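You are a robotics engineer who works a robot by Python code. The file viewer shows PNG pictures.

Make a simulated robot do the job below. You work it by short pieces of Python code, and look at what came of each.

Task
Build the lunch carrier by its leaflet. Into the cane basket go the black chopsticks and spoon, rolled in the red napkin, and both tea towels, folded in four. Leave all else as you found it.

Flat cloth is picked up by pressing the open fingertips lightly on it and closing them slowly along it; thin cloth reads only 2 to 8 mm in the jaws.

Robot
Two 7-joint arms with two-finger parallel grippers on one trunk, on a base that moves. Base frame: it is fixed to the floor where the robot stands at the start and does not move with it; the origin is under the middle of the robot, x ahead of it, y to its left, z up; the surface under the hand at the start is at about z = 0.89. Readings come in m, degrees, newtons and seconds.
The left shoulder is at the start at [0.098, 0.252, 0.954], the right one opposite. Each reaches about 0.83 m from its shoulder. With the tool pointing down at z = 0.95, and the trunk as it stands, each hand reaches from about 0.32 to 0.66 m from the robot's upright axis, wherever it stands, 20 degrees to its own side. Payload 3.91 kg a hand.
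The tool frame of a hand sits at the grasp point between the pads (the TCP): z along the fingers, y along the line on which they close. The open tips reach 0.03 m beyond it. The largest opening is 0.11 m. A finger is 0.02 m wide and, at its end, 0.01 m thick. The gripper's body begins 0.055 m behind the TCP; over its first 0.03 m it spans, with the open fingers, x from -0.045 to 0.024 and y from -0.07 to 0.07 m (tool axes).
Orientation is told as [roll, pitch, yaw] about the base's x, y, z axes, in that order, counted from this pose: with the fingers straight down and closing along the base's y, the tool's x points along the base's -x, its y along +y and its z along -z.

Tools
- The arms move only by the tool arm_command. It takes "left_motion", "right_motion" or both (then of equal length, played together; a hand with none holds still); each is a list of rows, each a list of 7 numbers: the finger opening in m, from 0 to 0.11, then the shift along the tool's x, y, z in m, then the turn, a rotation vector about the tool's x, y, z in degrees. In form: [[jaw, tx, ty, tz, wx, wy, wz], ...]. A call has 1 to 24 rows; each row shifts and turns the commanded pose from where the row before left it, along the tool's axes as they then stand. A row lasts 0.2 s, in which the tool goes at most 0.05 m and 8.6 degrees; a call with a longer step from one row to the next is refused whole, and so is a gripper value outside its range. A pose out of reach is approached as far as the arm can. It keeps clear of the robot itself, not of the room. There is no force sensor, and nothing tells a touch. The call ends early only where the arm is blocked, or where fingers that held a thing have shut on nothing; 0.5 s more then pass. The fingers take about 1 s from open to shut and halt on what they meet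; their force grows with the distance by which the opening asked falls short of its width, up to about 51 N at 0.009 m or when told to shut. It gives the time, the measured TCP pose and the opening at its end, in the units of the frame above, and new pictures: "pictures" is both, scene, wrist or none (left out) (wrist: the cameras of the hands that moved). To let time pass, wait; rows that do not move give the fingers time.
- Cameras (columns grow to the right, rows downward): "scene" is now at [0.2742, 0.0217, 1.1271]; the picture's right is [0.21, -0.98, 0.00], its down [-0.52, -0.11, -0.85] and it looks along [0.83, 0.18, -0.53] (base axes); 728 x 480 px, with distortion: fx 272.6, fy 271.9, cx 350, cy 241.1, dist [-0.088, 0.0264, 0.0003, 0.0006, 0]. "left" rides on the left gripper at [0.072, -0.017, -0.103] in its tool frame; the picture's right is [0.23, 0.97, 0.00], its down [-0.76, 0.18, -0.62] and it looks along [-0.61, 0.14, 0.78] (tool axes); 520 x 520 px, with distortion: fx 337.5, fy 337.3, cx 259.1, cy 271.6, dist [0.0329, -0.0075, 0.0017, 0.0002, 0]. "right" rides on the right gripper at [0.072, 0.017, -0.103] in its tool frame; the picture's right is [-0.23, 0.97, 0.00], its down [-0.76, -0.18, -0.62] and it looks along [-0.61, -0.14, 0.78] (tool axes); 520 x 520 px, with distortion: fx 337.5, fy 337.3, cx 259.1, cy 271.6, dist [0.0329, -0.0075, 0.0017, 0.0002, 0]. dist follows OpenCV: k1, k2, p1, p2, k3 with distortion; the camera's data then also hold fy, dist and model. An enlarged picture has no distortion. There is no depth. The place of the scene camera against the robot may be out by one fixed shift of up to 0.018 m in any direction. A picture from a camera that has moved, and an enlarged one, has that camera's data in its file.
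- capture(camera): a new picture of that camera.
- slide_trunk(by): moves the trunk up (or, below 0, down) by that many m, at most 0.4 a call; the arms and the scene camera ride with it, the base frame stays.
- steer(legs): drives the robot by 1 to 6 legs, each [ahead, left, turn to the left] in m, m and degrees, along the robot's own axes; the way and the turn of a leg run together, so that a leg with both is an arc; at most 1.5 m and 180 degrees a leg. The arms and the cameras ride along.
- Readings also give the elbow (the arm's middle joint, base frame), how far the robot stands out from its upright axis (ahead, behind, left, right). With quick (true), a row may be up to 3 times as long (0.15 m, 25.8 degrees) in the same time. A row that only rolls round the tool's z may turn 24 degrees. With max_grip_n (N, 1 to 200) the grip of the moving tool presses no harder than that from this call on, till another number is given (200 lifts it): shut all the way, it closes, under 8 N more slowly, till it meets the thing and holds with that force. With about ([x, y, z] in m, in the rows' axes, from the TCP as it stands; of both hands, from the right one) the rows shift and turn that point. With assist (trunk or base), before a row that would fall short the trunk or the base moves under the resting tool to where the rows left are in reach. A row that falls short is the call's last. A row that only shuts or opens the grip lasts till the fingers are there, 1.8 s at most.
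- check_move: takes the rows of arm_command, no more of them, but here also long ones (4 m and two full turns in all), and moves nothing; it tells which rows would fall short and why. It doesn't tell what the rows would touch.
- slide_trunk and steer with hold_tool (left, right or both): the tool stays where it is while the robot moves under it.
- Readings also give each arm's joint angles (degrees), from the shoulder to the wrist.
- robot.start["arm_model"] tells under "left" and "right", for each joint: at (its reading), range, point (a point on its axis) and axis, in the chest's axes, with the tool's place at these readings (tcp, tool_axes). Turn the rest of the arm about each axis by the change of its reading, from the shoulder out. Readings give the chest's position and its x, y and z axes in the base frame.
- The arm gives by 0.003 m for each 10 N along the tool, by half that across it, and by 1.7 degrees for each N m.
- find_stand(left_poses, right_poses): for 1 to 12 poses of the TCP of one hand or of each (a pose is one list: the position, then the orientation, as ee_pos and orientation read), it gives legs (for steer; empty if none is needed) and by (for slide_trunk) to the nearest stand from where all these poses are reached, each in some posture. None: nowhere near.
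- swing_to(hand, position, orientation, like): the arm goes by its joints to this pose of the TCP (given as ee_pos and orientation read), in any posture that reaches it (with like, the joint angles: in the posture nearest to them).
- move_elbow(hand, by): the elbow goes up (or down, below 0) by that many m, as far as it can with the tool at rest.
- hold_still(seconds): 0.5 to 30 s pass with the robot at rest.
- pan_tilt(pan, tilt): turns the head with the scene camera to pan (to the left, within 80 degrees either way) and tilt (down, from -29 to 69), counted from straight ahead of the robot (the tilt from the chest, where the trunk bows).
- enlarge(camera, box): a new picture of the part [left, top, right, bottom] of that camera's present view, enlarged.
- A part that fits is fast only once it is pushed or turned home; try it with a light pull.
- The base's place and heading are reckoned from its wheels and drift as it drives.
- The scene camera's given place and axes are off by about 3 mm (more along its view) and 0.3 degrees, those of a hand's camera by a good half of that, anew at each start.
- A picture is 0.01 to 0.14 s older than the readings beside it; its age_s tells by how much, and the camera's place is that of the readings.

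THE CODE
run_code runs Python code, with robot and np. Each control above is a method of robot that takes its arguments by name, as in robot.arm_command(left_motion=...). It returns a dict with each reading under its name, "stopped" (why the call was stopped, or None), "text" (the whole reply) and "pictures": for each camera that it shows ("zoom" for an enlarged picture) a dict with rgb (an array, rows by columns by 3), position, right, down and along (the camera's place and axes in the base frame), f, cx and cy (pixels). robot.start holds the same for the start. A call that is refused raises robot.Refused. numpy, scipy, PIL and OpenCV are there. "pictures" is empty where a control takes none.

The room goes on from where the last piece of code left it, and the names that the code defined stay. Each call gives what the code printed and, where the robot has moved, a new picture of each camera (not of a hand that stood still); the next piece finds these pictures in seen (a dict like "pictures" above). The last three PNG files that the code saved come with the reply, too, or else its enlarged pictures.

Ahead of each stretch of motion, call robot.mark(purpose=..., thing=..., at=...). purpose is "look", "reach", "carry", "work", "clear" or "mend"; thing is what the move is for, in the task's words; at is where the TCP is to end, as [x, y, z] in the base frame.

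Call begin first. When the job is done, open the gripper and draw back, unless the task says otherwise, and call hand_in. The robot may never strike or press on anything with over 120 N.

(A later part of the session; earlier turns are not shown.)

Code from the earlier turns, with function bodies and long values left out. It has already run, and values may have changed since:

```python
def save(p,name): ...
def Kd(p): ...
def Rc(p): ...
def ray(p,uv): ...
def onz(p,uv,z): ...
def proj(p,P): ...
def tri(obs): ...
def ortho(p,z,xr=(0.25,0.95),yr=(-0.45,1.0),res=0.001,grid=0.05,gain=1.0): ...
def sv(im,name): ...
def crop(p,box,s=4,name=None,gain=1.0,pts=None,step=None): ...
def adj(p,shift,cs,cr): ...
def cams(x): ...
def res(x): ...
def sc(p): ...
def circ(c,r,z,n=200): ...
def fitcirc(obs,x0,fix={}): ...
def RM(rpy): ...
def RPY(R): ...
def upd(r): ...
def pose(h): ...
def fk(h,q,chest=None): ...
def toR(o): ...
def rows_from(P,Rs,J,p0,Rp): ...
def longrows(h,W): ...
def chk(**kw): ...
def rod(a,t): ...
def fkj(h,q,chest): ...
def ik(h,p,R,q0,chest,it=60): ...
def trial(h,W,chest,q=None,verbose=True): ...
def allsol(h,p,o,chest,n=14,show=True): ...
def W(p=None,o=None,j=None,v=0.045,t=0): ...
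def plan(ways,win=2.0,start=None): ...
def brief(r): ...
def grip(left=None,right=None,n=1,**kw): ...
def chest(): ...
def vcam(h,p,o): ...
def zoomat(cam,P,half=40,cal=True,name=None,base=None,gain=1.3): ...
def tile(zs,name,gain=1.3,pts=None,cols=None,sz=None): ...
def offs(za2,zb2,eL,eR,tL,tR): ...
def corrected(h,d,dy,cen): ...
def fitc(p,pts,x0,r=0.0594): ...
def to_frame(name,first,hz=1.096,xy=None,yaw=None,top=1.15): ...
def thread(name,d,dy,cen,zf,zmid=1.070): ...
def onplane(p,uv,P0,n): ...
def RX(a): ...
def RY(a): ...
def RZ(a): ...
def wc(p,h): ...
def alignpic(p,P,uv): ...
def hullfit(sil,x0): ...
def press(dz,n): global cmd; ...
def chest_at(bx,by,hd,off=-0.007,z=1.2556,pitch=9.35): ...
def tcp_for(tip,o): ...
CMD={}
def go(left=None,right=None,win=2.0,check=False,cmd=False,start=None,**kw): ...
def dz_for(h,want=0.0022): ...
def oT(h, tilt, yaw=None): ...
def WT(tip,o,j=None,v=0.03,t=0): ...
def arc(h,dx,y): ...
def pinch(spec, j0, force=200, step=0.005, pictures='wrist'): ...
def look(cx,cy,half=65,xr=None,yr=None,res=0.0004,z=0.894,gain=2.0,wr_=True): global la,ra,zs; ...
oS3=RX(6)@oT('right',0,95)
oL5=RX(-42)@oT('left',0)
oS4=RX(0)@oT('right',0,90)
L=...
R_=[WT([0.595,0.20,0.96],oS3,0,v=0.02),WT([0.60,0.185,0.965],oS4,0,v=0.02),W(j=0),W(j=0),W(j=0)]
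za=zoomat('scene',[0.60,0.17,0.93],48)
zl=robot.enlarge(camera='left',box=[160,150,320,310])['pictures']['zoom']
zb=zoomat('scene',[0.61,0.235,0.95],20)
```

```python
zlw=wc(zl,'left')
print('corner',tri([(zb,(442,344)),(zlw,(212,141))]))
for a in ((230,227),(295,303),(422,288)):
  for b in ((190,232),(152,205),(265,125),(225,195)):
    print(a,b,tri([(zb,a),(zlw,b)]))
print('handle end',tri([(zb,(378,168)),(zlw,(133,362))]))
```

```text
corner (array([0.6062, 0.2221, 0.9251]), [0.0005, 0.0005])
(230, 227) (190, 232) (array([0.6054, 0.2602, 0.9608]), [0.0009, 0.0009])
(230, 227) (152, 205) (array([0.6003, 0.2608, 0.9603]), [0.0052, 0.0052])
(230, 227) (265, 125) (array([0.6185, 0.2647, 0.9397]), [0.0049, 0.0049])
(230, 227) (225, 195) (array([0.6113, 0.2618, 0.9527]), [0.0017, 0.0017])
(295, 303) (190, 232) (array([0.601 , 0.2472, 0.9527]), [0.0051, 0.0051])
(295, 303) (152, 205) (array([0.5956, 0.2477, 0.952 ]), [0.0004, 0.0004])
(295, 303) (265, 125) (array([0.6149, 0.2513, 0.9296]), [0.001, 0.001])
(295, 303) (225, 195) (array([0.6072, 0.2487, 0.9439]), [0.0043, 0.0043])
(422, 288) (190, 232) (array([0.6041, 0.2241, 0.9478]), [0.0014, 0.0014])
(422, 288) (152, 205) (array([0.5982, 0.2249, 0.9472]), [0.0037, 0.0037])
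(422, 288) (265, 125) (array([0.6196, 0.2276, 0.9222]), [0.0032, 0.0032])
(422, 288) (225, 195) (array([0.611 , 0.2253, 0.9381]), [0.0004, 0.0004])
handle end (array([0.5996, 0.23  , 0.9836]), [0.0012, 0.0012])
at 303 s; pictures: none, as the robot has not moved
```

```python
oL6=RX(-45)@oT('left',0,-90)
robot.mark(purpose='mend',thing='red napkin',at=list(map(float,tcp_for([0.606,0.238,0.943],oL6))))
r=go(left=[WT([0.607,0.275,0.975],oL6,0.042,v=0.03),WT([0.606,0.238,0.943],oL6,0.04,v=0.018)])
r=grip(left=0.0)
zl=robot.enlarge(camera='left',box=[160,150,360,350])['pictures']['zoom']
zb=zoomat('scene',[0.61,0.235,0.95],24)
tile([zl,zb],'a.png',2.0)
```

```text
t 305.2 stopped None
 left [0.6053, 0.2588, 0.9644] [0.1, -45.1, -90.1] gap 0.0396 q [73, 34, -76, 79, 107, -57, -59]
 right [0.599, 0.1851, 0.9946] [0.0, -0.5, 90.2] gap 0.0022 q [97, 3, -100, 65, 93, -79, -29] left joints allow a turn about the tool's z of: [110.0, -260.0]
  lag left [-0.0007 -0.0004  0.0002]
t 305.9 stopped None
 left [0.6054, 0.259, 0.9642] [0.1, -45.1, -90.1] gap 0.0019 q [73, 34, -76, 79, 107, -57, -59]
 right [0.5989, 0.1851, 0.9946] [0.0, -0.5, 90.2] gap 0.0022 q [97, 3, -100, 65, 93, -79, -29] left joints allow a turn about the tool's z of: [110.0, -260.0]
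at 306 s; pictures: scene, left, a.png
```

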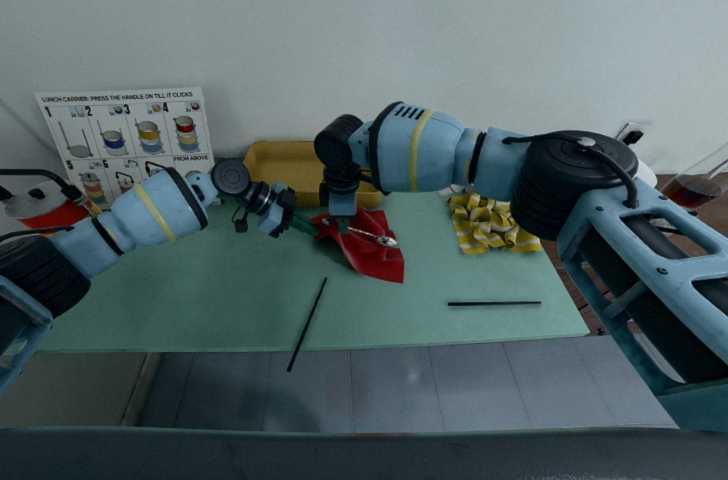

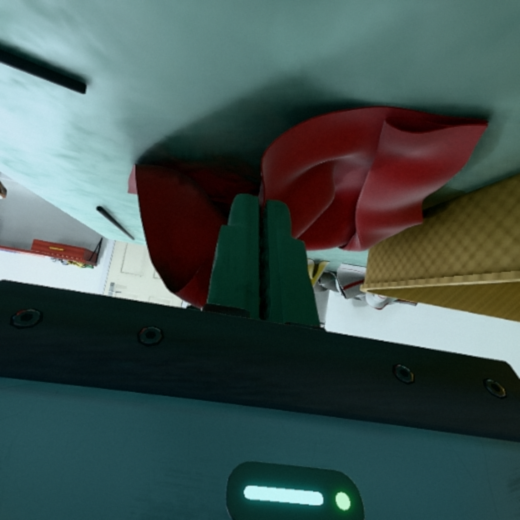

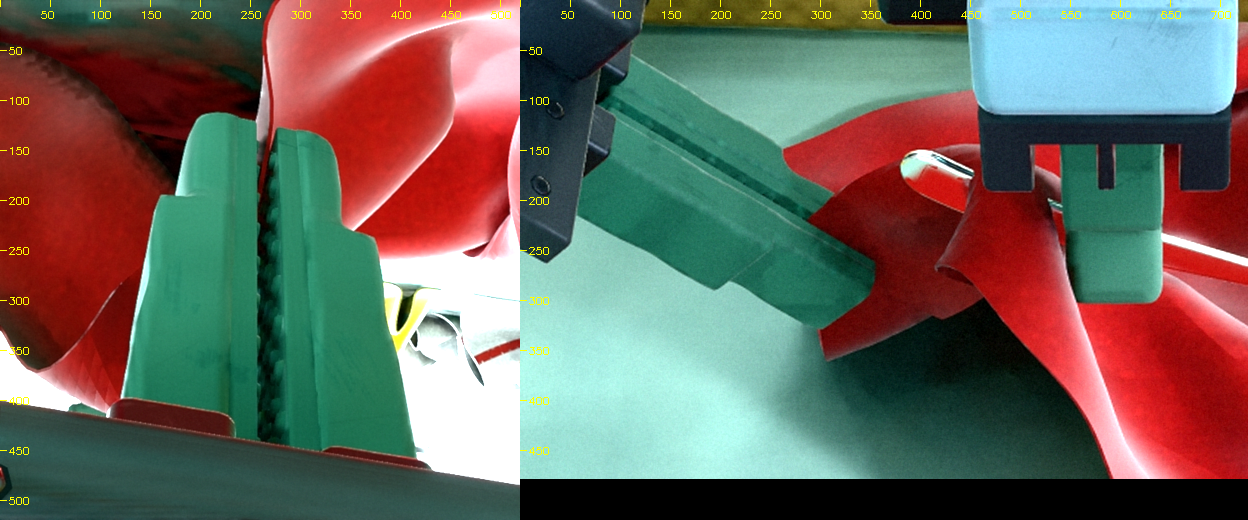

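```python
r=go(left=[WT([0.604,0.262,0.975],oL6,0,v=0.015),WT([0.601,0.287,0.996],oL6,0,v=0.008)])
print(pose('right')[0]-CMD['right'][0])
zb=zoomat('scene',[0.60,0.18,0.96],40)
tile([zb],'a.png',2.0)
```

```text
t 308.1 stopped None
 left [0.6007, 0.3074, 1.0166] [0.0, -45.0, -90.2] gap 0.0019 q [77, 41, -74, 84, 111, -62, -59]
 right [0.5996, 0.1865, 0.995] [-0.1, -0.5, 89.9] gap 0.0022 q [97, 3, -100, 64, 93, -79, -28] left joints allow a turn about the tool's z of: [110.0, -260.0]
  lag left [-0.0003 -0.0008 -0.0006]
[-0.0004  0.0015 -0.    ]
at 308 s; pictures: scene, left, a.png
```

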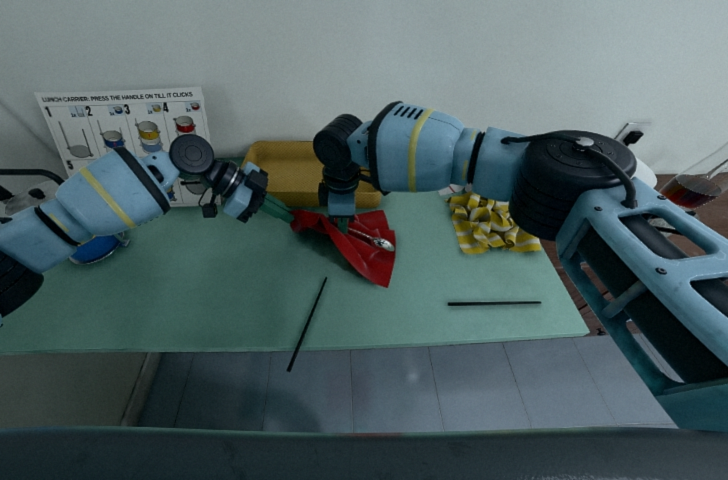

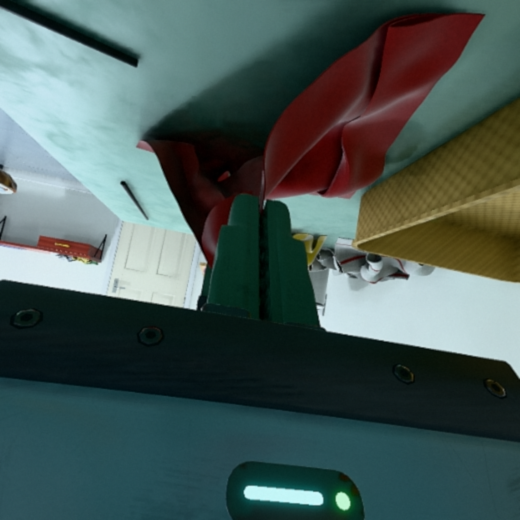

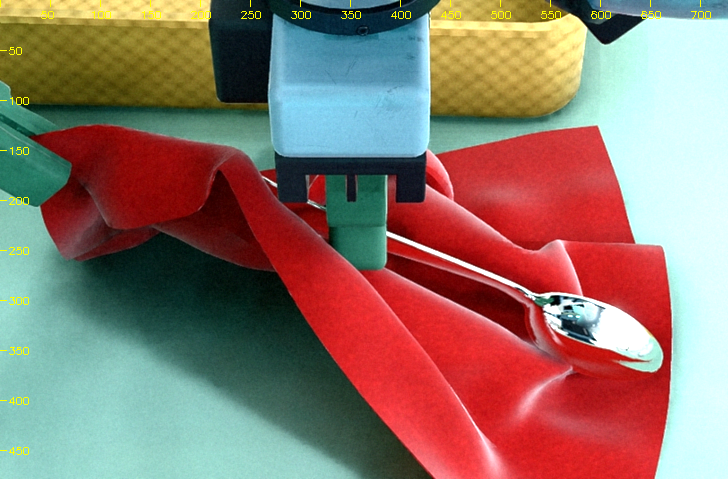

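```python
zb=zoomat('scene',[0.60,0.225,0.995],16)
zc=zoomat('scene',[0.60,0.11,0.92],22)
tile([zb,zc],'a.png',2.0)
zl=robot.enlarge(camera='left',box=[150,120,330,300])['pictures']['zoom']
ra=robot.capture(camera='right')['pictures']['right']
tile([zl,ra],'b.png',2.0)
```

```text
at 308 s; pictures: a.png, b.png
```

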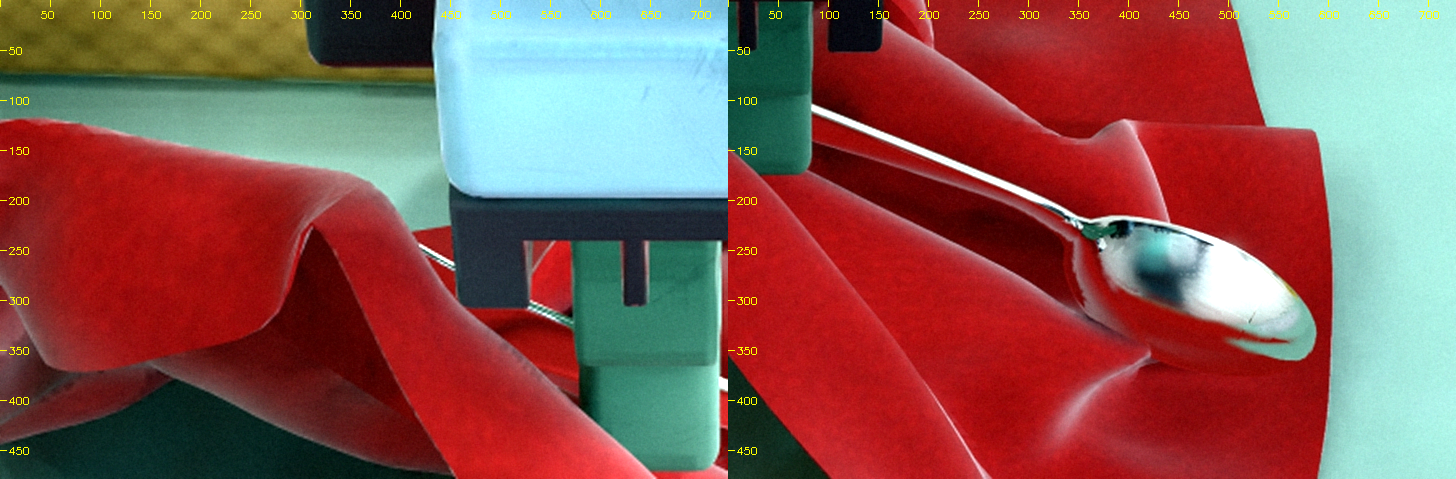

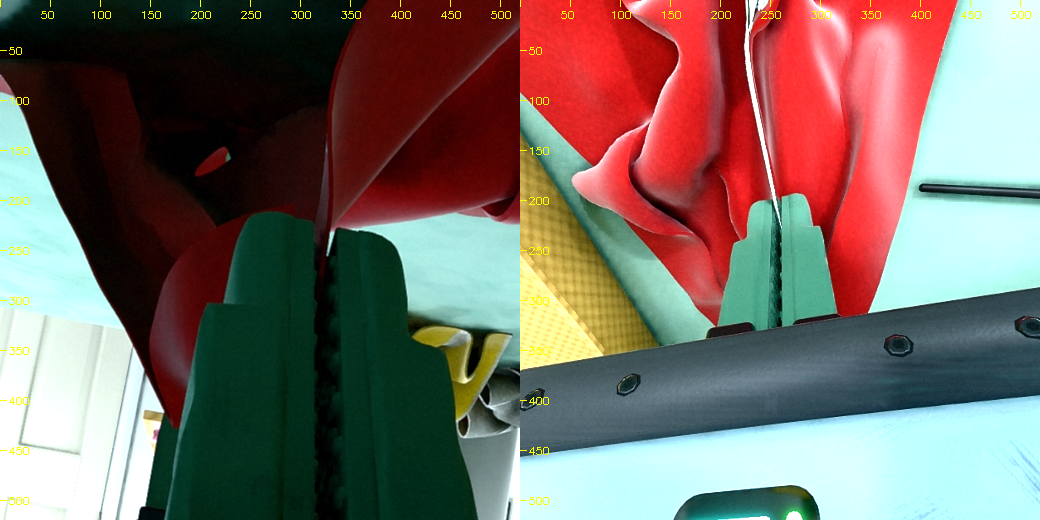

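```python
r=go(left=[WT([0.603,0.297,1.055],oL6,0,v=0.012)],right=[WT([0.60,0.18,1.015],oS4,0,v=0.012)],cmd=True)
zb=zoomat('scene',[0.60,0.18,0.99],45)
zl=robot.enlarge(camera='left',box=[130,80,370,320])['pictures']['zoom']
tile([zb,zl],'a.png',2.0)
```

```text
t 310.2 stopped None
 left [0.602, 0.3153, 1.0747] [0.0, -44.9, -90.3] gap 0.0019 q [82, 43, -71, 86, 112, -68, -55]
 right [0.5997, 0.1834, 1.0463] [-0.2, -0.8, 90.0] gap 0.0024 q [101, 4, -97, 67, 95, -84, -28] left joints allow a turn about the tool's z of: [120.0, -250.0] right joints allow a turn about the tool's z of: [200.0, -140.0]
  lag left [-0.001  -0.0029 -0.0015]
  lag right [-0.0003  0.0034  0.0013]
at 311 s; pictures: scene, right, left, a.png
```

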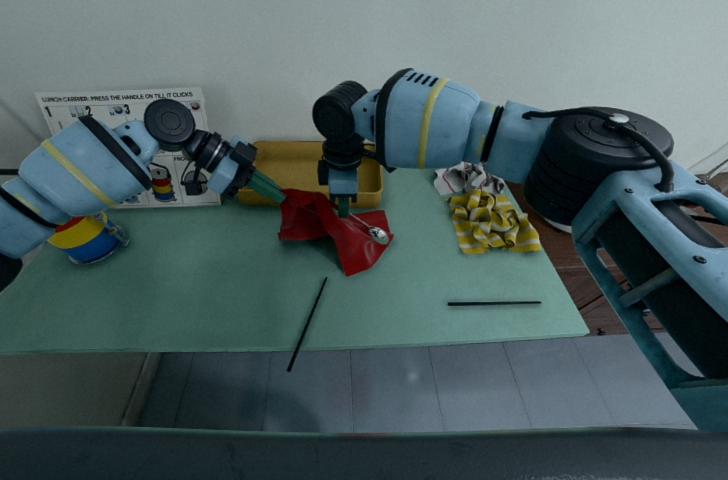

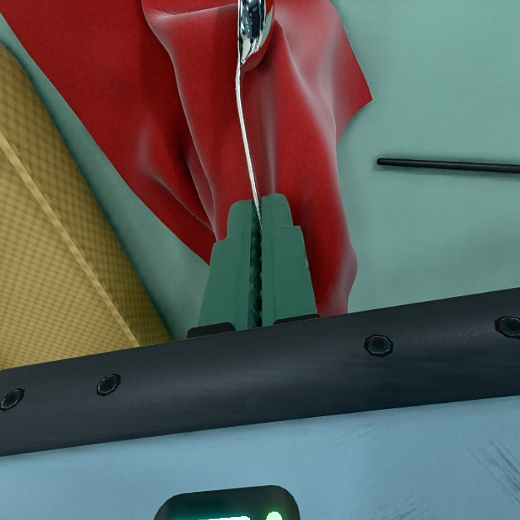

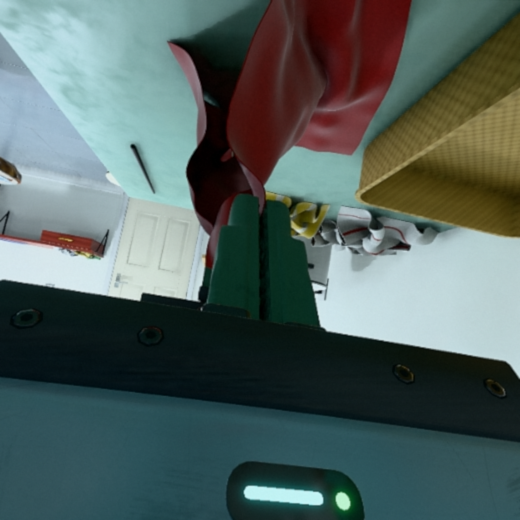

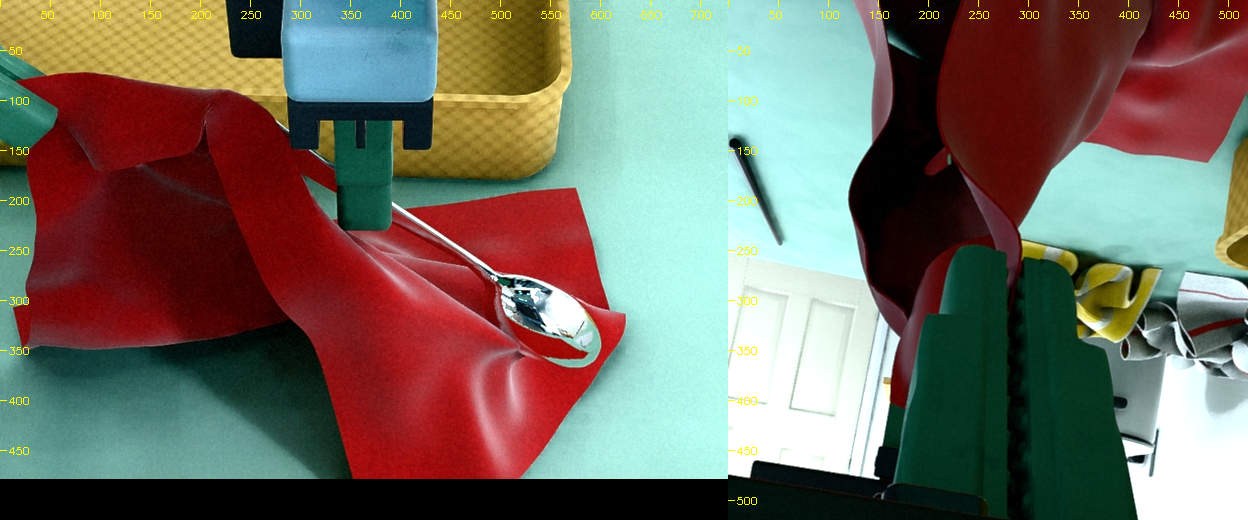

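```python
zl=robot.enlarge(camera='left',box=[190,120,270,200])['pictures']['zoom']
zr=robot.enlarge(camera='right',box=[195,0,315,120])['pictures']['zoom']
tile([zl],'a.png',4.0); tile([zr],'b.png',1.6)
zc=sc(robot.enlarge(camera='scene',box=[350,218,404,254])['pictures']['zoom'])
tile([zc],'c.png',1.8)
```

```text
at 311 s; pictures: a.png, b.png, c.png
```

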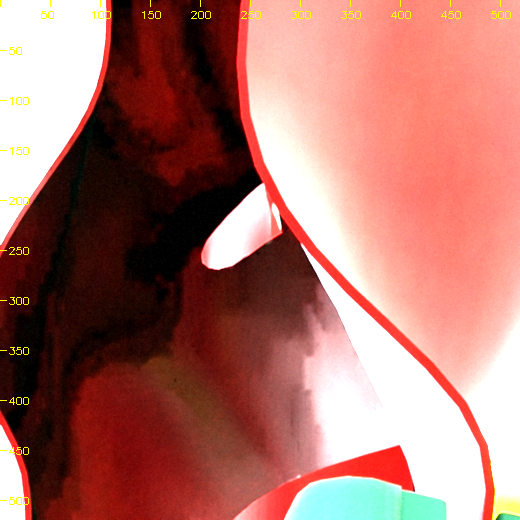

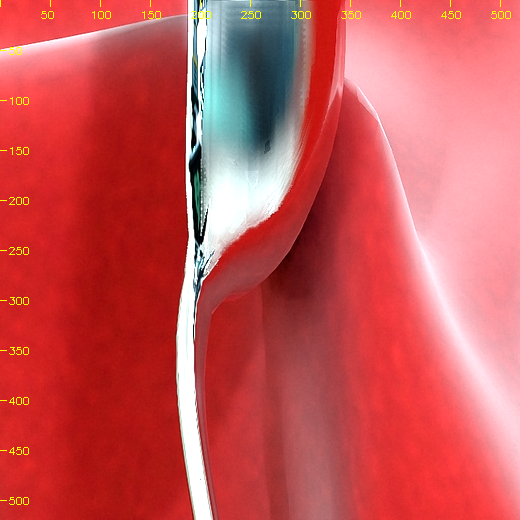

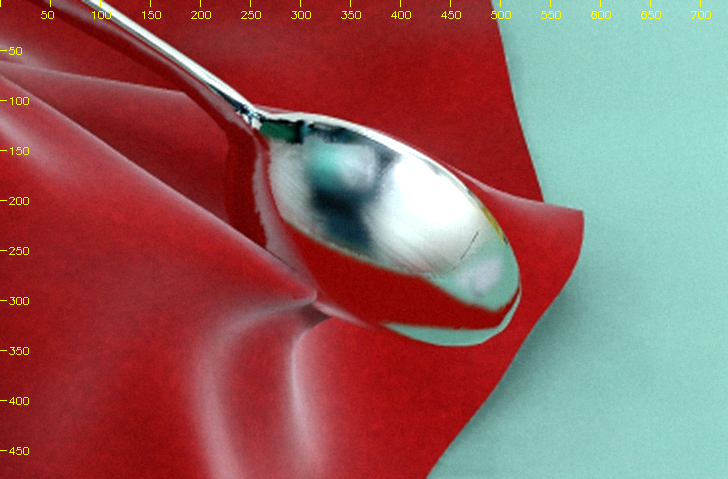

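```python
def onx(p,uv,x):
    o,v=ray(p,uv); return o+v*(x-o[0])/v[0]
for n,uv,x in (('ridge',(228,93),0.597),('enter',(277,122),0.594),('neck',(497,276),0.596),('snag',(520,350),0.584),('bowl tip',(597,358),0.594),('ltip',(55,125),0.60)):
    print(n,onx(zb,uv,x).round(4))
```

```text
ridge [0.597  0.2297 1.074 ]
enter [0.594  0.2124 1.0626]
neck [0.596  0.1258 0.9742]
snag [0.584  0.1143 0.9393]
bowl tip [0.594  0.078  0.9209]
ltip [0.6    0.2963 1.0552]
at 311 s; pictures: none, as the robot has not moved
```

```python
r=go(left=[WT([0.635,0.275,1.065],oL6,0,v=0.015),WT([0.665,0.255,1.075],oL6,0,v=0.012),WT([0.678,0.252,1.082],oL6,0,v=0.006)],cmd=True)
print(pose('right')[0]-CMD['right'][0])
zb=zoomat('scene',[0.60,0.18,1.0],45)
zl=robot.enlarge(camera='left',box=[20,80,300,360])['pictures']['zoom']
tile([zb,zl],'a.png',2.0)
```

```text
t 313.2 stopped None
 left [0.6758, 0.2714, 1.1] [-0.3, -44.5, -90.4] gap 0.0019 q [88, 26, -71, 61, 113, -74, -61]
 right [0.6009, 0.1815, 1.0476] [-0.7, -0.7, 90.1] gap 0.0025 q [101, 4, -97, 67, 94, -84, -28] left joints allow a turn about the tool's z of: [110.0, -250.0]
  lag left [-0.0022 -0.0018 -0.0032]
[0.0009 0.0015 0.0026]
at 314 s; pictures: scene, left, a.png
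```

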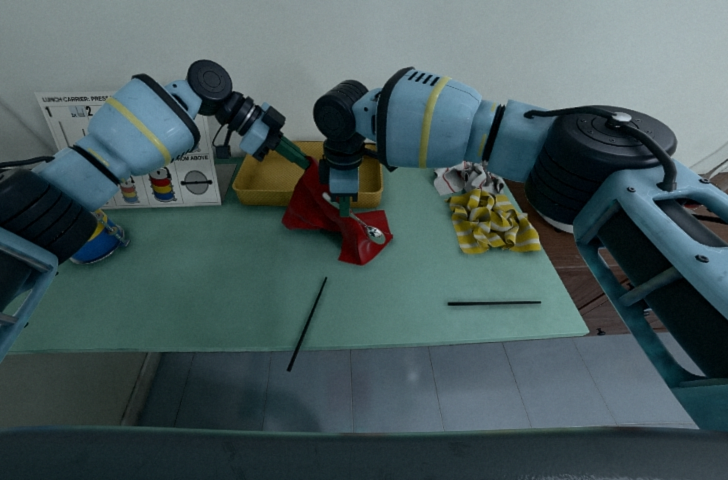

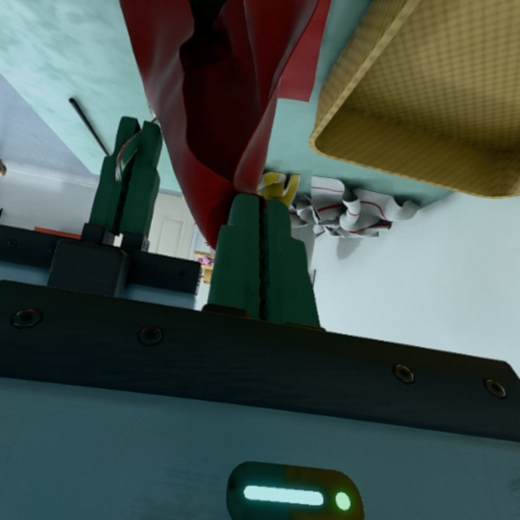

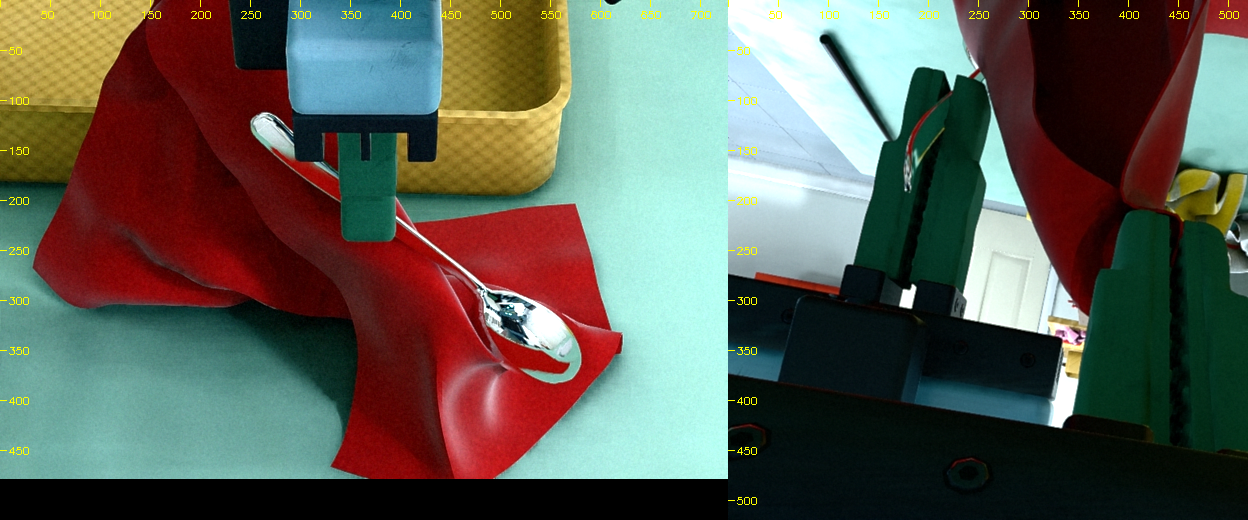

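```python
oq=lambda ln: RX(ln)@oT('right',0,90)
L=[WT([0.645,0.285,1.01],oL6,0,v=0.025),WT([0.615,0.31,0.935],oL6,0,v=0.025),W(j=0),W(j=0)]
R_=[WT([0.60,0.172,1.05],oq(14),0,v=0.02),WT([0.60,0.14,1.10],oq(35),0,v=0.02),WT([0.60,0.09,1.097],oq(50),0,v=0.012),WT([0.60,0.062,1.078],oq(56),0,v=0.008)]
trial('right',[(w['p'],w['o']) for w in R_],chest())
robot.mark(purpose='mend',thing='spoon',at=list(map(float,R_[-1]['p'])))
r=go(left=L,right=R_,cmd=True)
zb=zoomat('scene',[0.60,0.17,1.0],55)
zr=robot.enlarge(camera='right',box=[160,80,360,280])['pictures']['zoom']
tile([zb,zr],'a.png',1.8)
```

```text
[0.6    0.1647 1.0791]  err 0.000 marg 37 j2 [101.  14. -92.  75. 100. -77. -30.] elbow [ 0.42 -0.13  1.27]
   [0.6    0.1228 1.1246]  err 0.000 marg 46 j6 [ 96.  29. -81.  84. 108. -69. -38.] elbow [ 0.4  -0.22  1.24]
   [0.6    0.067  1.1163]  err 0.000 marg 49 j2 [ 83.  39. -69.  87. 114. -65. -51.] elbow [ 0.36 -0.27  1.19]
   [0.6    0.0371 1.0948]  err 0.000 marg 46 j2 [ 74.  42. -61.  86. 117. -67. -58.] elbow [ 0.34 -0.28  1.16]
t 318.3 stopped None
 left [0.6154, 0.3287, 0.9576] [0.0, -45.6, -90.4] gap 0.0019 q [72, 39, -73, 75, 113, -62, -70]
 right [0.5997, 0.0391, 1.0919] [-0.4, -56.7, 89.9] gap 0.0029 q [79, 44, -69, 87, 122, -61, -61] left joints allow a turn about the tool's z of: [100.0, -260.0] right joints allow a turn about the tool's z of: [250.0, -110.0]
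  lag left [ 0.0004 -0.0025  0.0014]
  lag right [-0.0003  0.002  -0.0029]
at 319 s; pictures: scene, right, left, a.png
```

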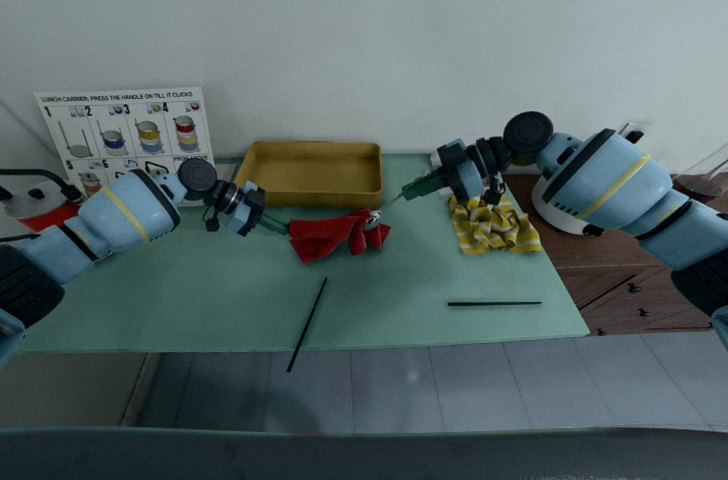

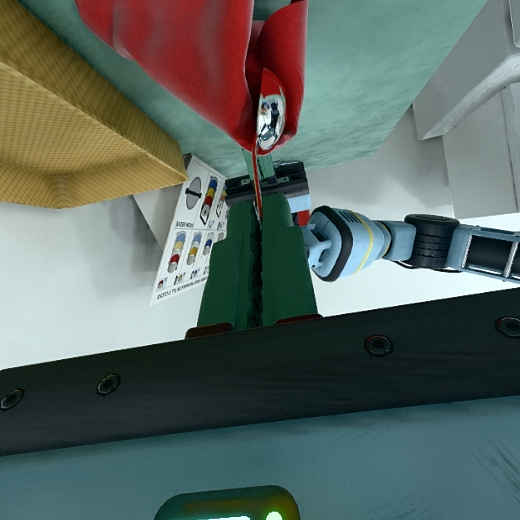

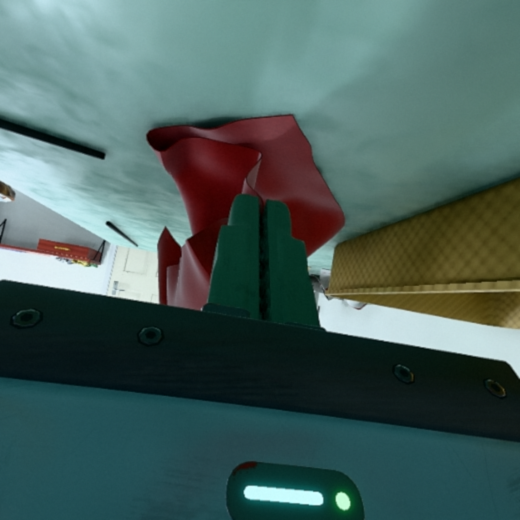

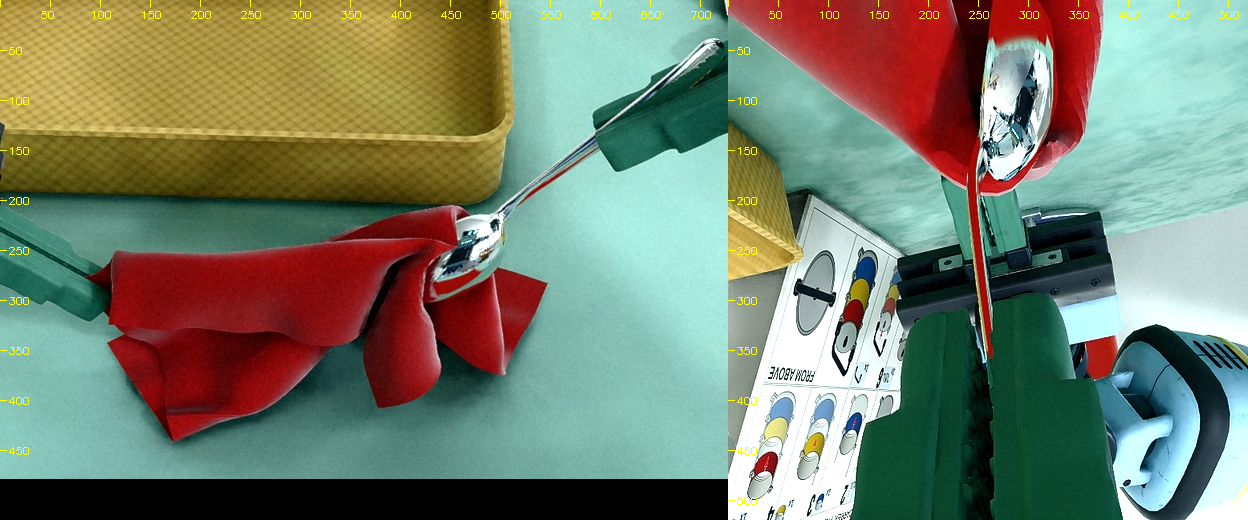

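```python
r=go(right=[WT([0.60,0.049,1.078],oq(56),0,v=0.004)],cmd=True)
print(pose('left')[0]-CMD['left'][0])
zb=zoomat('scene',[0.60,0.13,1.02],30)
zr=robot.enlarge(camera='right',box=[200,60,340,200])['pictures']['zoom']
tile([zb,zr],'a.png',1.8)
```

```text
t 320.1 stopped None
 left [0.615, 0.3273, 0.9585] [0.1, -45.9, -90.6] gap 0.0019 q [72, 39, -73, 75, 113, -62, -70]
 right [0.5998, 0.0269, 1.0913] [-0.1, -56.5, 89.7] gap 0.0034 q [79, 45, -69, 86, 123, -63, -62] right joints allow a turn about the tool's z of: [260.0, -110.0]
  lag right [-0.0002  0.0028 -0.0035]
[ 0.     -0.0039  0.0023]
at 320 s; pictures: scene, right, a.png
```

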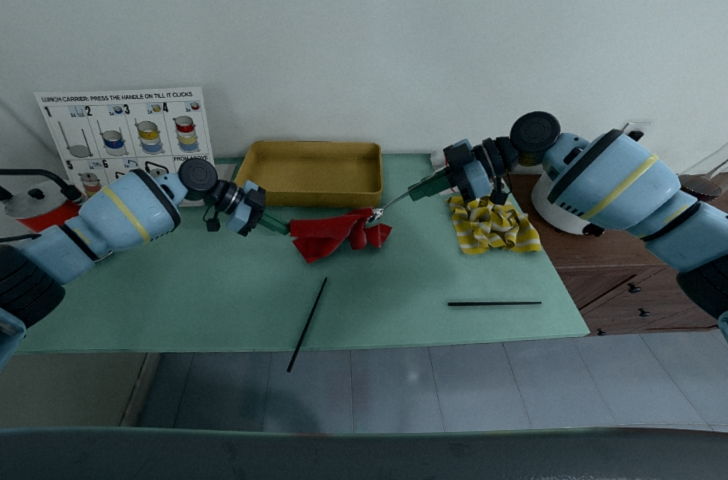

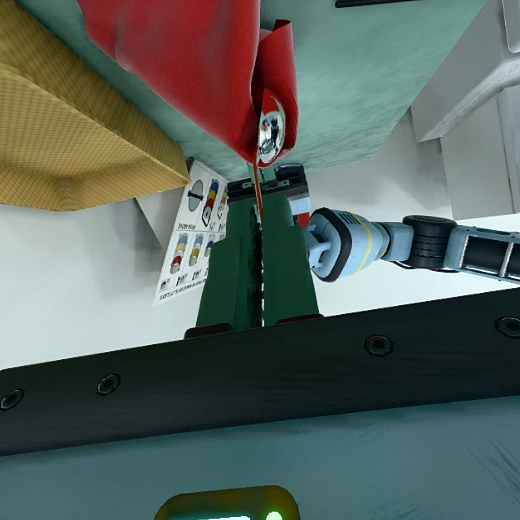

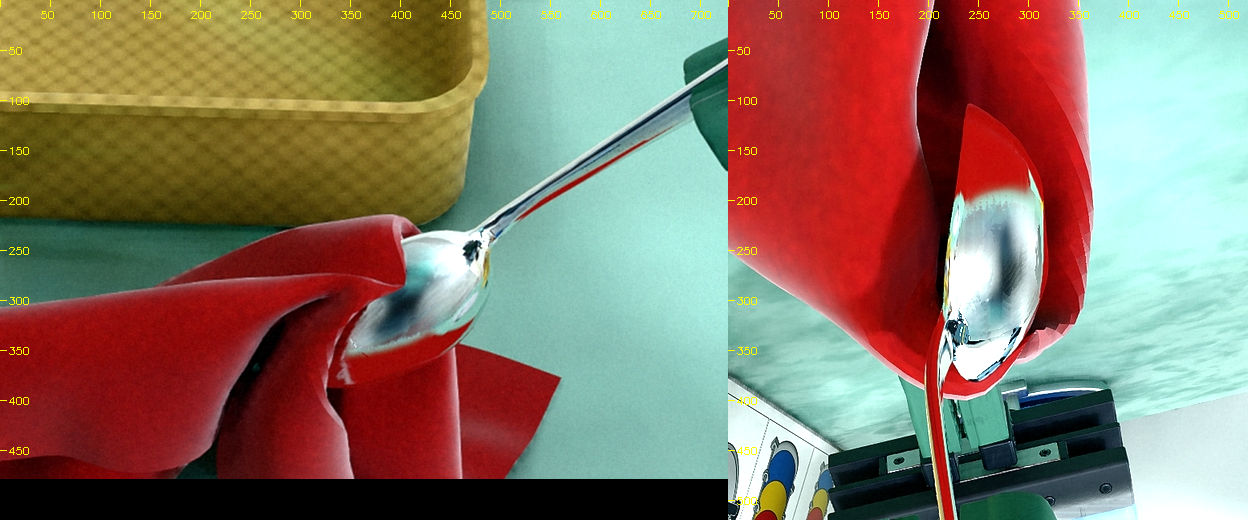

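```python
r=go(right=[WT([0.60,0.036,1.080],oq(56),0,v=0.004)],cmd=True)
print(pose('left')[0]-CMD['left'][0])
zb=zoomat('scene',[0.60,0.11,1.03],36)
zr=robot.enlarge(camera='right',box=[190,80,350,240])['pictures']['zoom']
tile([zb,zr],'a.png',1.8)
```

```text
t 321.9 stopped None
 left [0.6159, 0.3317, 0.9565] [0.0, -45.0, -90.2] gap 0.0019 q [72, 39, -74, 75, 112, -62, -70]
 right [0.5995, 0.0104, 1.0956] [0.4, -56.1, 89.8] gap 0.0032 q [79, 46, -68, 85, 124, -65, -63] right joints allow a turn about the tool's z of: [260.0, -110.0]
  lag right [-0.0005 -0.0007 -0.0012]
[0.0009 0.0005 0.0003]
at 322 s; pictures: scene, right, left, a.png
```

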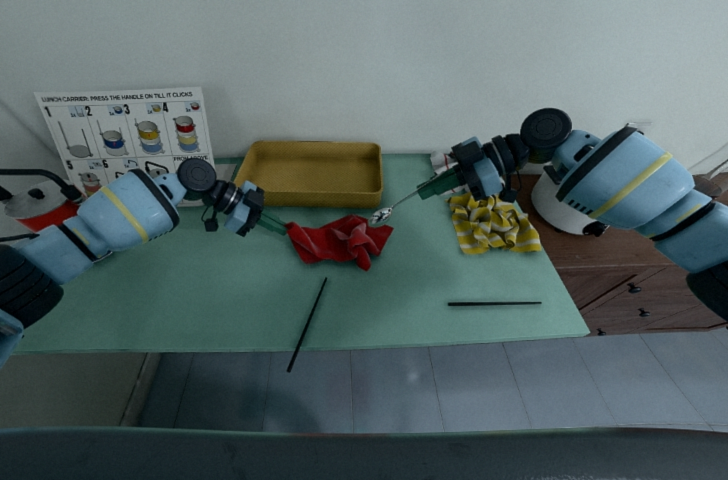

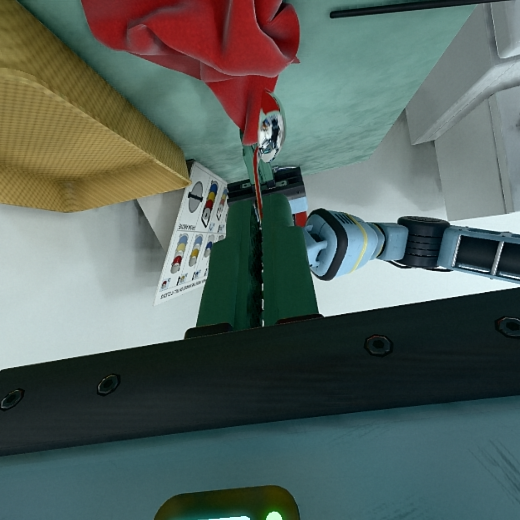

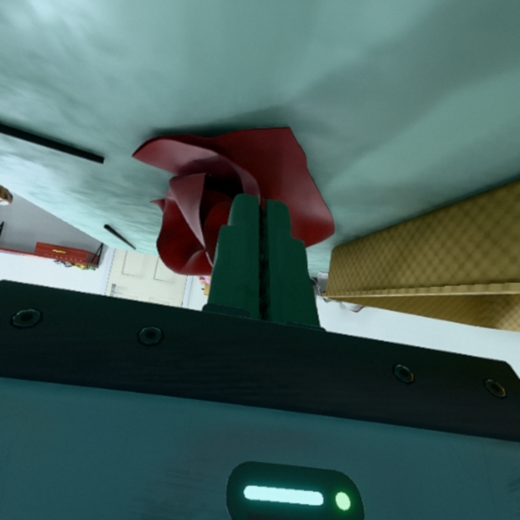

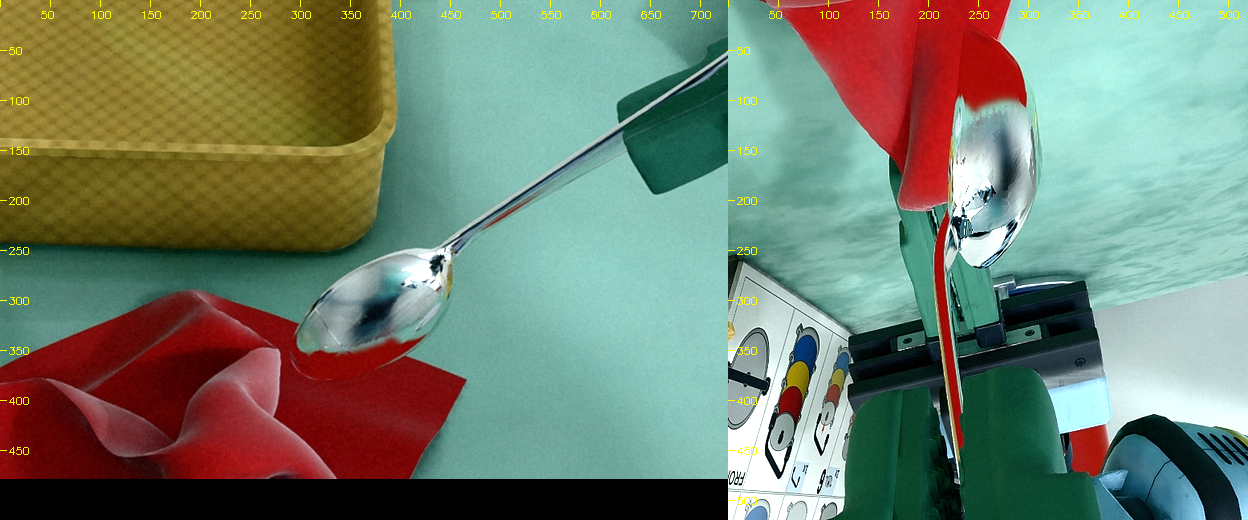

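```python
z3=zoomat('scene',[0.62,0.18,0.9],45); tile([z3],'b.png',2.0)
sv(ortho(z3,0.894,xr=(0.48,0.76),yr=(0.0,0.38),res=0.0005,grid=0.02,gain=2.0),'o2.png')
p,R=pose('right')
for n,uv,x in (('bowl tip',(295,362),0.592),('neck',(452,250),0.596),('at finger',(622,125),0.594)):
    print(n,onx(zb,uv,x).round(4))
print(tri([(zb,(295,362)),(wc(zr,'right'),(235,28))]), tri([(zb,(452,250)),(wc(zr,'right'),(222,262))]), p+R@[0,0,0.03])
```

```text
bowl tip [0.592  0.1293 0.9841]
neck [0.596  0.0833 1.0322]
at finger [0.594  0.0415 1.0847]
(array([0.5932, 0.1294, 0.9837]), [0.0006, 0.0006]) (array([0.5979, 0.0845, 1.0388]), [0.006, 0.006]) [0.5994 0.0353 1.0789]
at 322 s; pictures: b.png, o2.png
```

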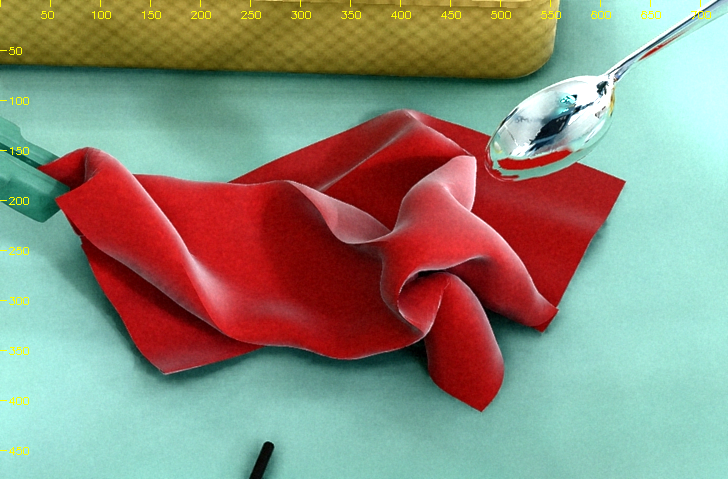

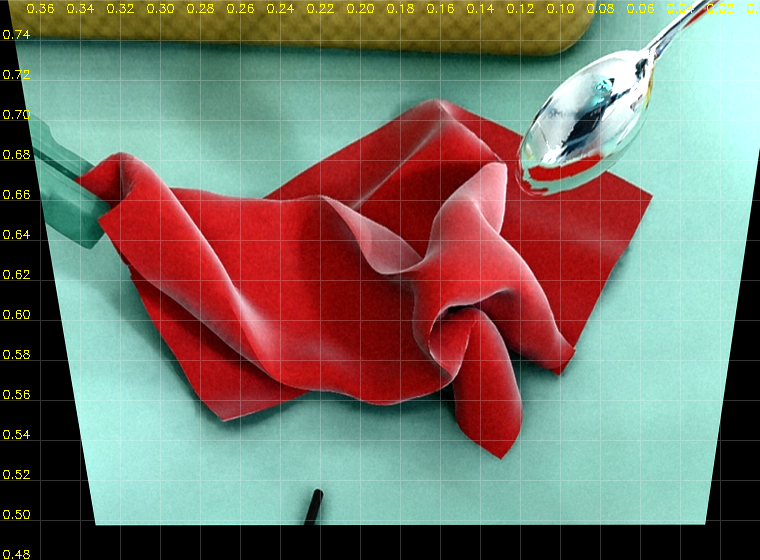

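```python
oP=RY(-12)@oq(42); oB=[0,0,-16.5]
def body(tip,o):
    p=tcp_for(tip,o); R=toR(o)
    return np.array([p+R@np.array(v) for v in ([0.024,0.07,-0.055],[0.024,-0.07,-0.055],[0.092,0.04,-0.10],[0.092,-0.04,-0.10],[0.01,0.012,0.03],[0.01,-0.012,0.03])]).round(3)
print(body([0.515,-0.17,0.908],oP))
R_=[WT([0.56,-0.03,1.07],RY(-6)@oq(48),0,v=0.04),WT([0.497,-0.105,1.015],oP,0,v=0.025),WT([0.503,-0.135,0.975],oP,0,v=0.014),WT([0.511,-0.16,0.935],oP,0,v=0.014),WT([0.516,-0.17,0.909],oP,0,v=0.01)]
trial('right',[(w['p'],w['o']) for w in R_],chest())
trial('left',[([0.55,0.32,1.0],RX(-20)@RM([0,0,-60])),([0.41,0.248,0.97],oB),([0.41,0.248,0.92],oB),([0.50,0.47,0.93],[0,0,-90])],chest())
```

```text
[[ 0.437 -0.245  0.94 ]
 [ 0.574 -0.245  0.969]
 [ 0.469 -0.325  0.934]
 [ 0.547 -0.325  0.951]
 [ 0.505 -0.177  0.899]
 [ 0.528 -0.177  0.904]]
   [ 0.5579 -0.0523  1.09  ]  err 0.000 marg 30 j2 [ 73.  58. -61.  98. 115. -67. -62.] elbow [ 0.28 -0.35  1.18]
   [ 0.4924 -0.1251  1.0368]  err 0.000 marg 15 j2 [ 50.  73. -47. 111. 110. -61. -71.] elbow [ 0.19 -0.39  1.18]
   [ 0.4984 -0.1551  0.9968]  err 0.000 marg 21 j2 [ 33.  67. -28. 104. 105. -68. -77.] elbow [ 0.18 -0.38  1.13]
   [ 0.5064 -0.1801  0.9568]  err 0.000 marg 30 j2 [ 25.  58. -17.  96.  99. -75. -84.] elbow [ 0.17 -0.36  1.09]
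   [ 0.5114 -0.1901  0.9308]  err 0.000 marg 34 j2 [ 24.  54. -15.  92.  96. -77. -88.] elbow [ 0.17 -0.34  1.07]
   [0.55, 0.32, 1.0]  err 0.000 marg 45 j4 [ 88.  43. -88.  99.  92. -70.  -5.] elbow [0.36 0.63 1.2 ]
   [0.41, 0.248, 0.97] [0, 0, -16.5] err 0.000 marg 24 j4 [  94.   28. -102.  120.   79.  -80.   78.] elbow [0.41 0.55 1.22]
   [0.41, 0.248, 0.92] [0, 0, -16.5] err 0.000 marg 27 j4 [  88.   27. -105.  117.   72.  -77.   77.] elbow [0.4  0.55 1.19]
   [0.5, 0.47, 0.93] [0, 0, -90] err 0.000 marg 31 j2 [  93.   57. -105.  108.   80.  -72.  -36.] elbow [0.3  0.69 1.22]
at 322 s; pictures: none, as the robot has not moved
```

```python
L=[WT([0.60,0.34,0.965],RX(-35)@RM([0,0,-85]),0.04,v=0.03),W([0.52,0.32,1.0],RX(-15)@RM([0,0,-55]),0.03,v=0.03),W([0.44,0.265,0.99],[0,0,-28],0.03,v=0.03),W([0.415,0.249,0.965],oB,0.028,v=0.02),W(j=0.028)]
robot.mark(purpose='mend',thing='spoon',at=list(map(float,R_[-1]['p'])))
r=go(left=[W(j=0.04,t=0.4)]+L,right=[WT([0.59,0.015,1.08],RY(-2)@oq(54),0,v=0.03)]+R_)
zb=zoomat('scene',[0.51,-0.13,0.91],45)
zl=robot.enlarge(camera='left',box=[130,20,390,280])['pictures']['zoom']
tile([zb,zl],'a.png',1.6)
```

```text
t 324.8 stopped stopped in row 13 (right hand): the held thing left the tool; the commanded pose is now the measured one
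 left [0.4329, 0.26, 0.9825] [0.2, 0.0, -24.7] gap 0.0306 q [89, 30, -94, 118, 78, -87, 64]
 right [0.501, -0.1622, 0.9838] [-16.2, -41.1, 100.8] gap 0.0003 q [63, 75, -70, 102, 119, -54, -86] left joints allow a turn about the tool's z of: [230.0, -110.0] right joints allow a turn about the tool's z of: [260.0, -90.0] stopped in row 13 (right hand): the held thing left the tool; the commanded pose is now the measured one
  lag left [0. 0. 0.]
  lag right [0. 0. 0.]
at 325 s; pictures: scene, right, left, a.png
```

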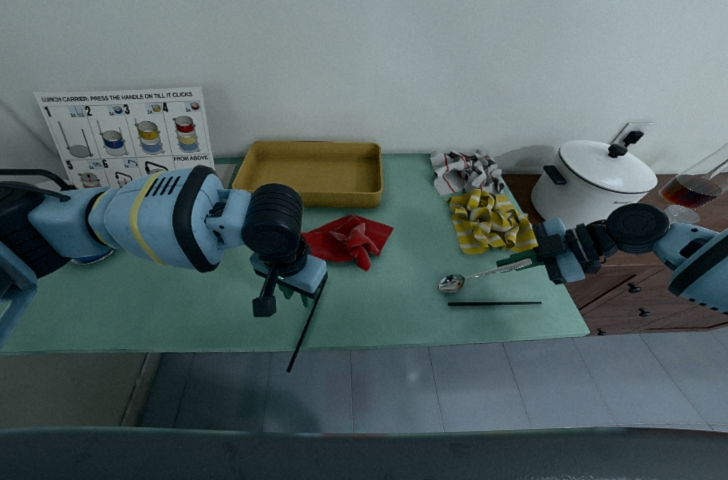

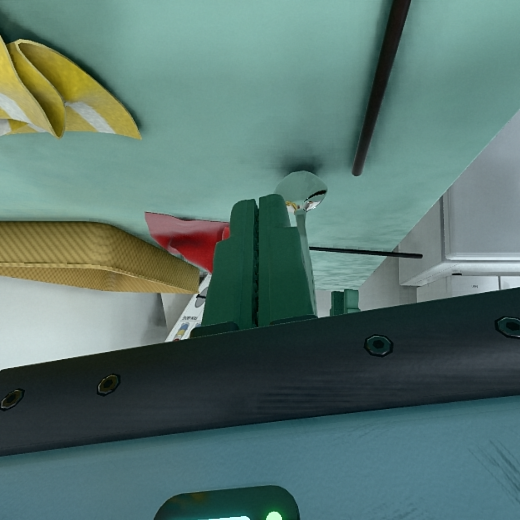

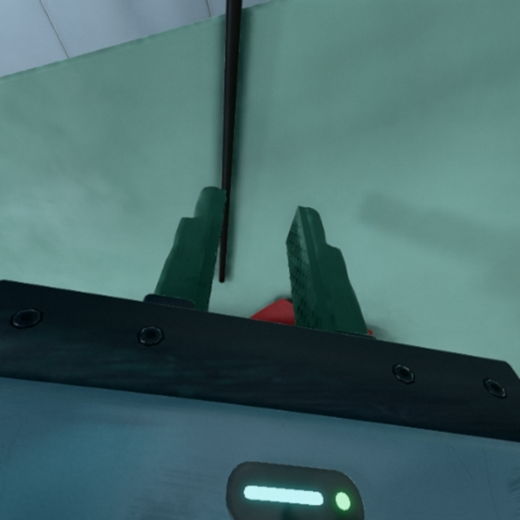

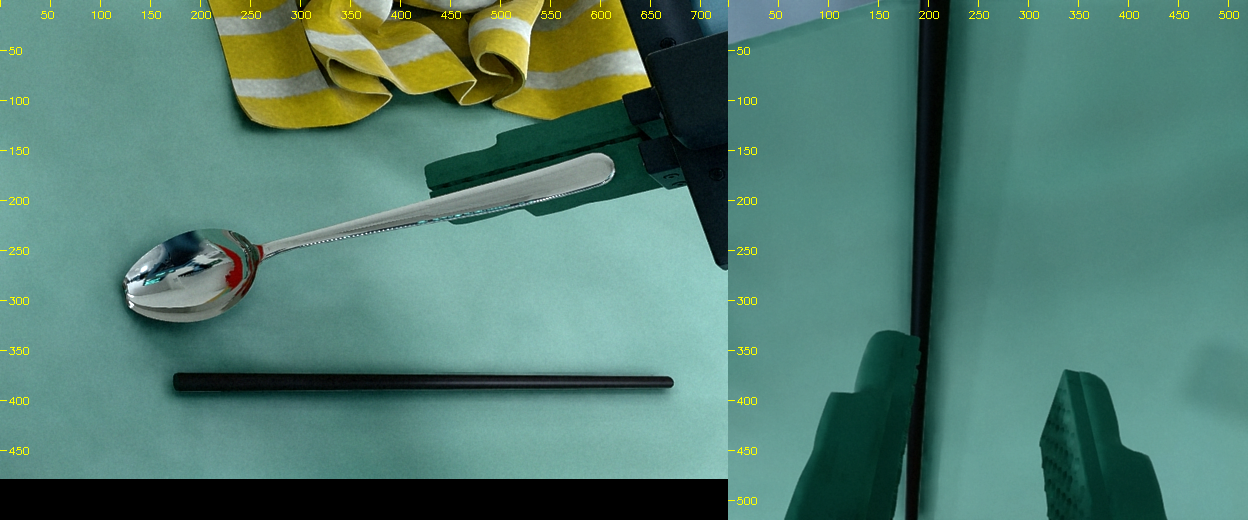

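```python
zlw=wc(zl,'left')
a=onz(zlw,(203,20),0.894); b=onz(zlw,(184,500),0.894); print(a,b, np.degrees(np.arctan2(*(b-a)[[1,0]])))
yB=a[1]+(b[1]-a[1])*(0.415-a[0])/(b[0]-a[0]); print(yB)
R_=[WT([0.503,-0.165,0.935],oP,0,v=0.012),WT([0.502,-0.20,0.911],oP,0,v=0.012),WT([0.502,-0.24,0.908],oP,0,v=0.012)]
L=[W([0.42,yB+0.002,0.96],oB,0.028),W([0.415,yB,0.935],oB,0.026),W([0.415,yB,0.9215],oB,0.026,v=0.01)]
trial('right',[(w['p'],w['o']) for w in R_],chest())
robot.mark(purpose='mend',thing='spoon',at=list(map(float,R_[-1]['p'])))
r=go(left=L,right=R_)
zb=zoomat('scene',[0.51,-0.13,0.91],45)
zl=robot.enlarge(camera='left',box=[160,100,360,300])['pictures']['zoom']
tile([zb,zl],'a.png',1.6)
```

```text
[0.3669 0.2623 0.894 ] [0.5027 0.22   0.894 ] -17.309315272211286
0.24735512878958593
   [ 0.4984 -0.1851  0.9568]  err 0.000 marg 14 j2 [ 49.  74. -57.  97. 118. -57. -91.] elbow [ 0.18 -0.39  1.17]
   [ 0.4974 -0.2201  0.9328]  err 0.000 marg 18 j2 [ 34.  70. -38.  91. 115. -64. -97.] elbow [ 0.17 -0.39  1.14]
   [ 0.4974 -0.2601  0.9298]  err 0.000 marg 25 j2 [  24.   63.  -19.   84.  107.  -76. -100.] elbow [ 0.16 -0.37  1.11]
t 327.7 stopped None
 left [0.415, 0.2481, 0.9213] [0.1, 0.0, -16.7] gap 0.0276 q [82, 28, -97, 116, 69, -83, 74]
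 right [0.497, -0.2597, 0.9304] [-16.0, -41.0, 100.7] gap 0.0003 q [55, 75, -68, 84, 129, -61, -108] left joints allow a turn about the tool's z of: [250.0, -110.0] right joints allow a turn about the tool's z of: [290.0, -60.0]
  lag left [ 0.      0.0007 -0.0002]
  lag right [-0.0004  0.0004  0.0006]
at 328 s; pictures: scene, right, left, a.png
```

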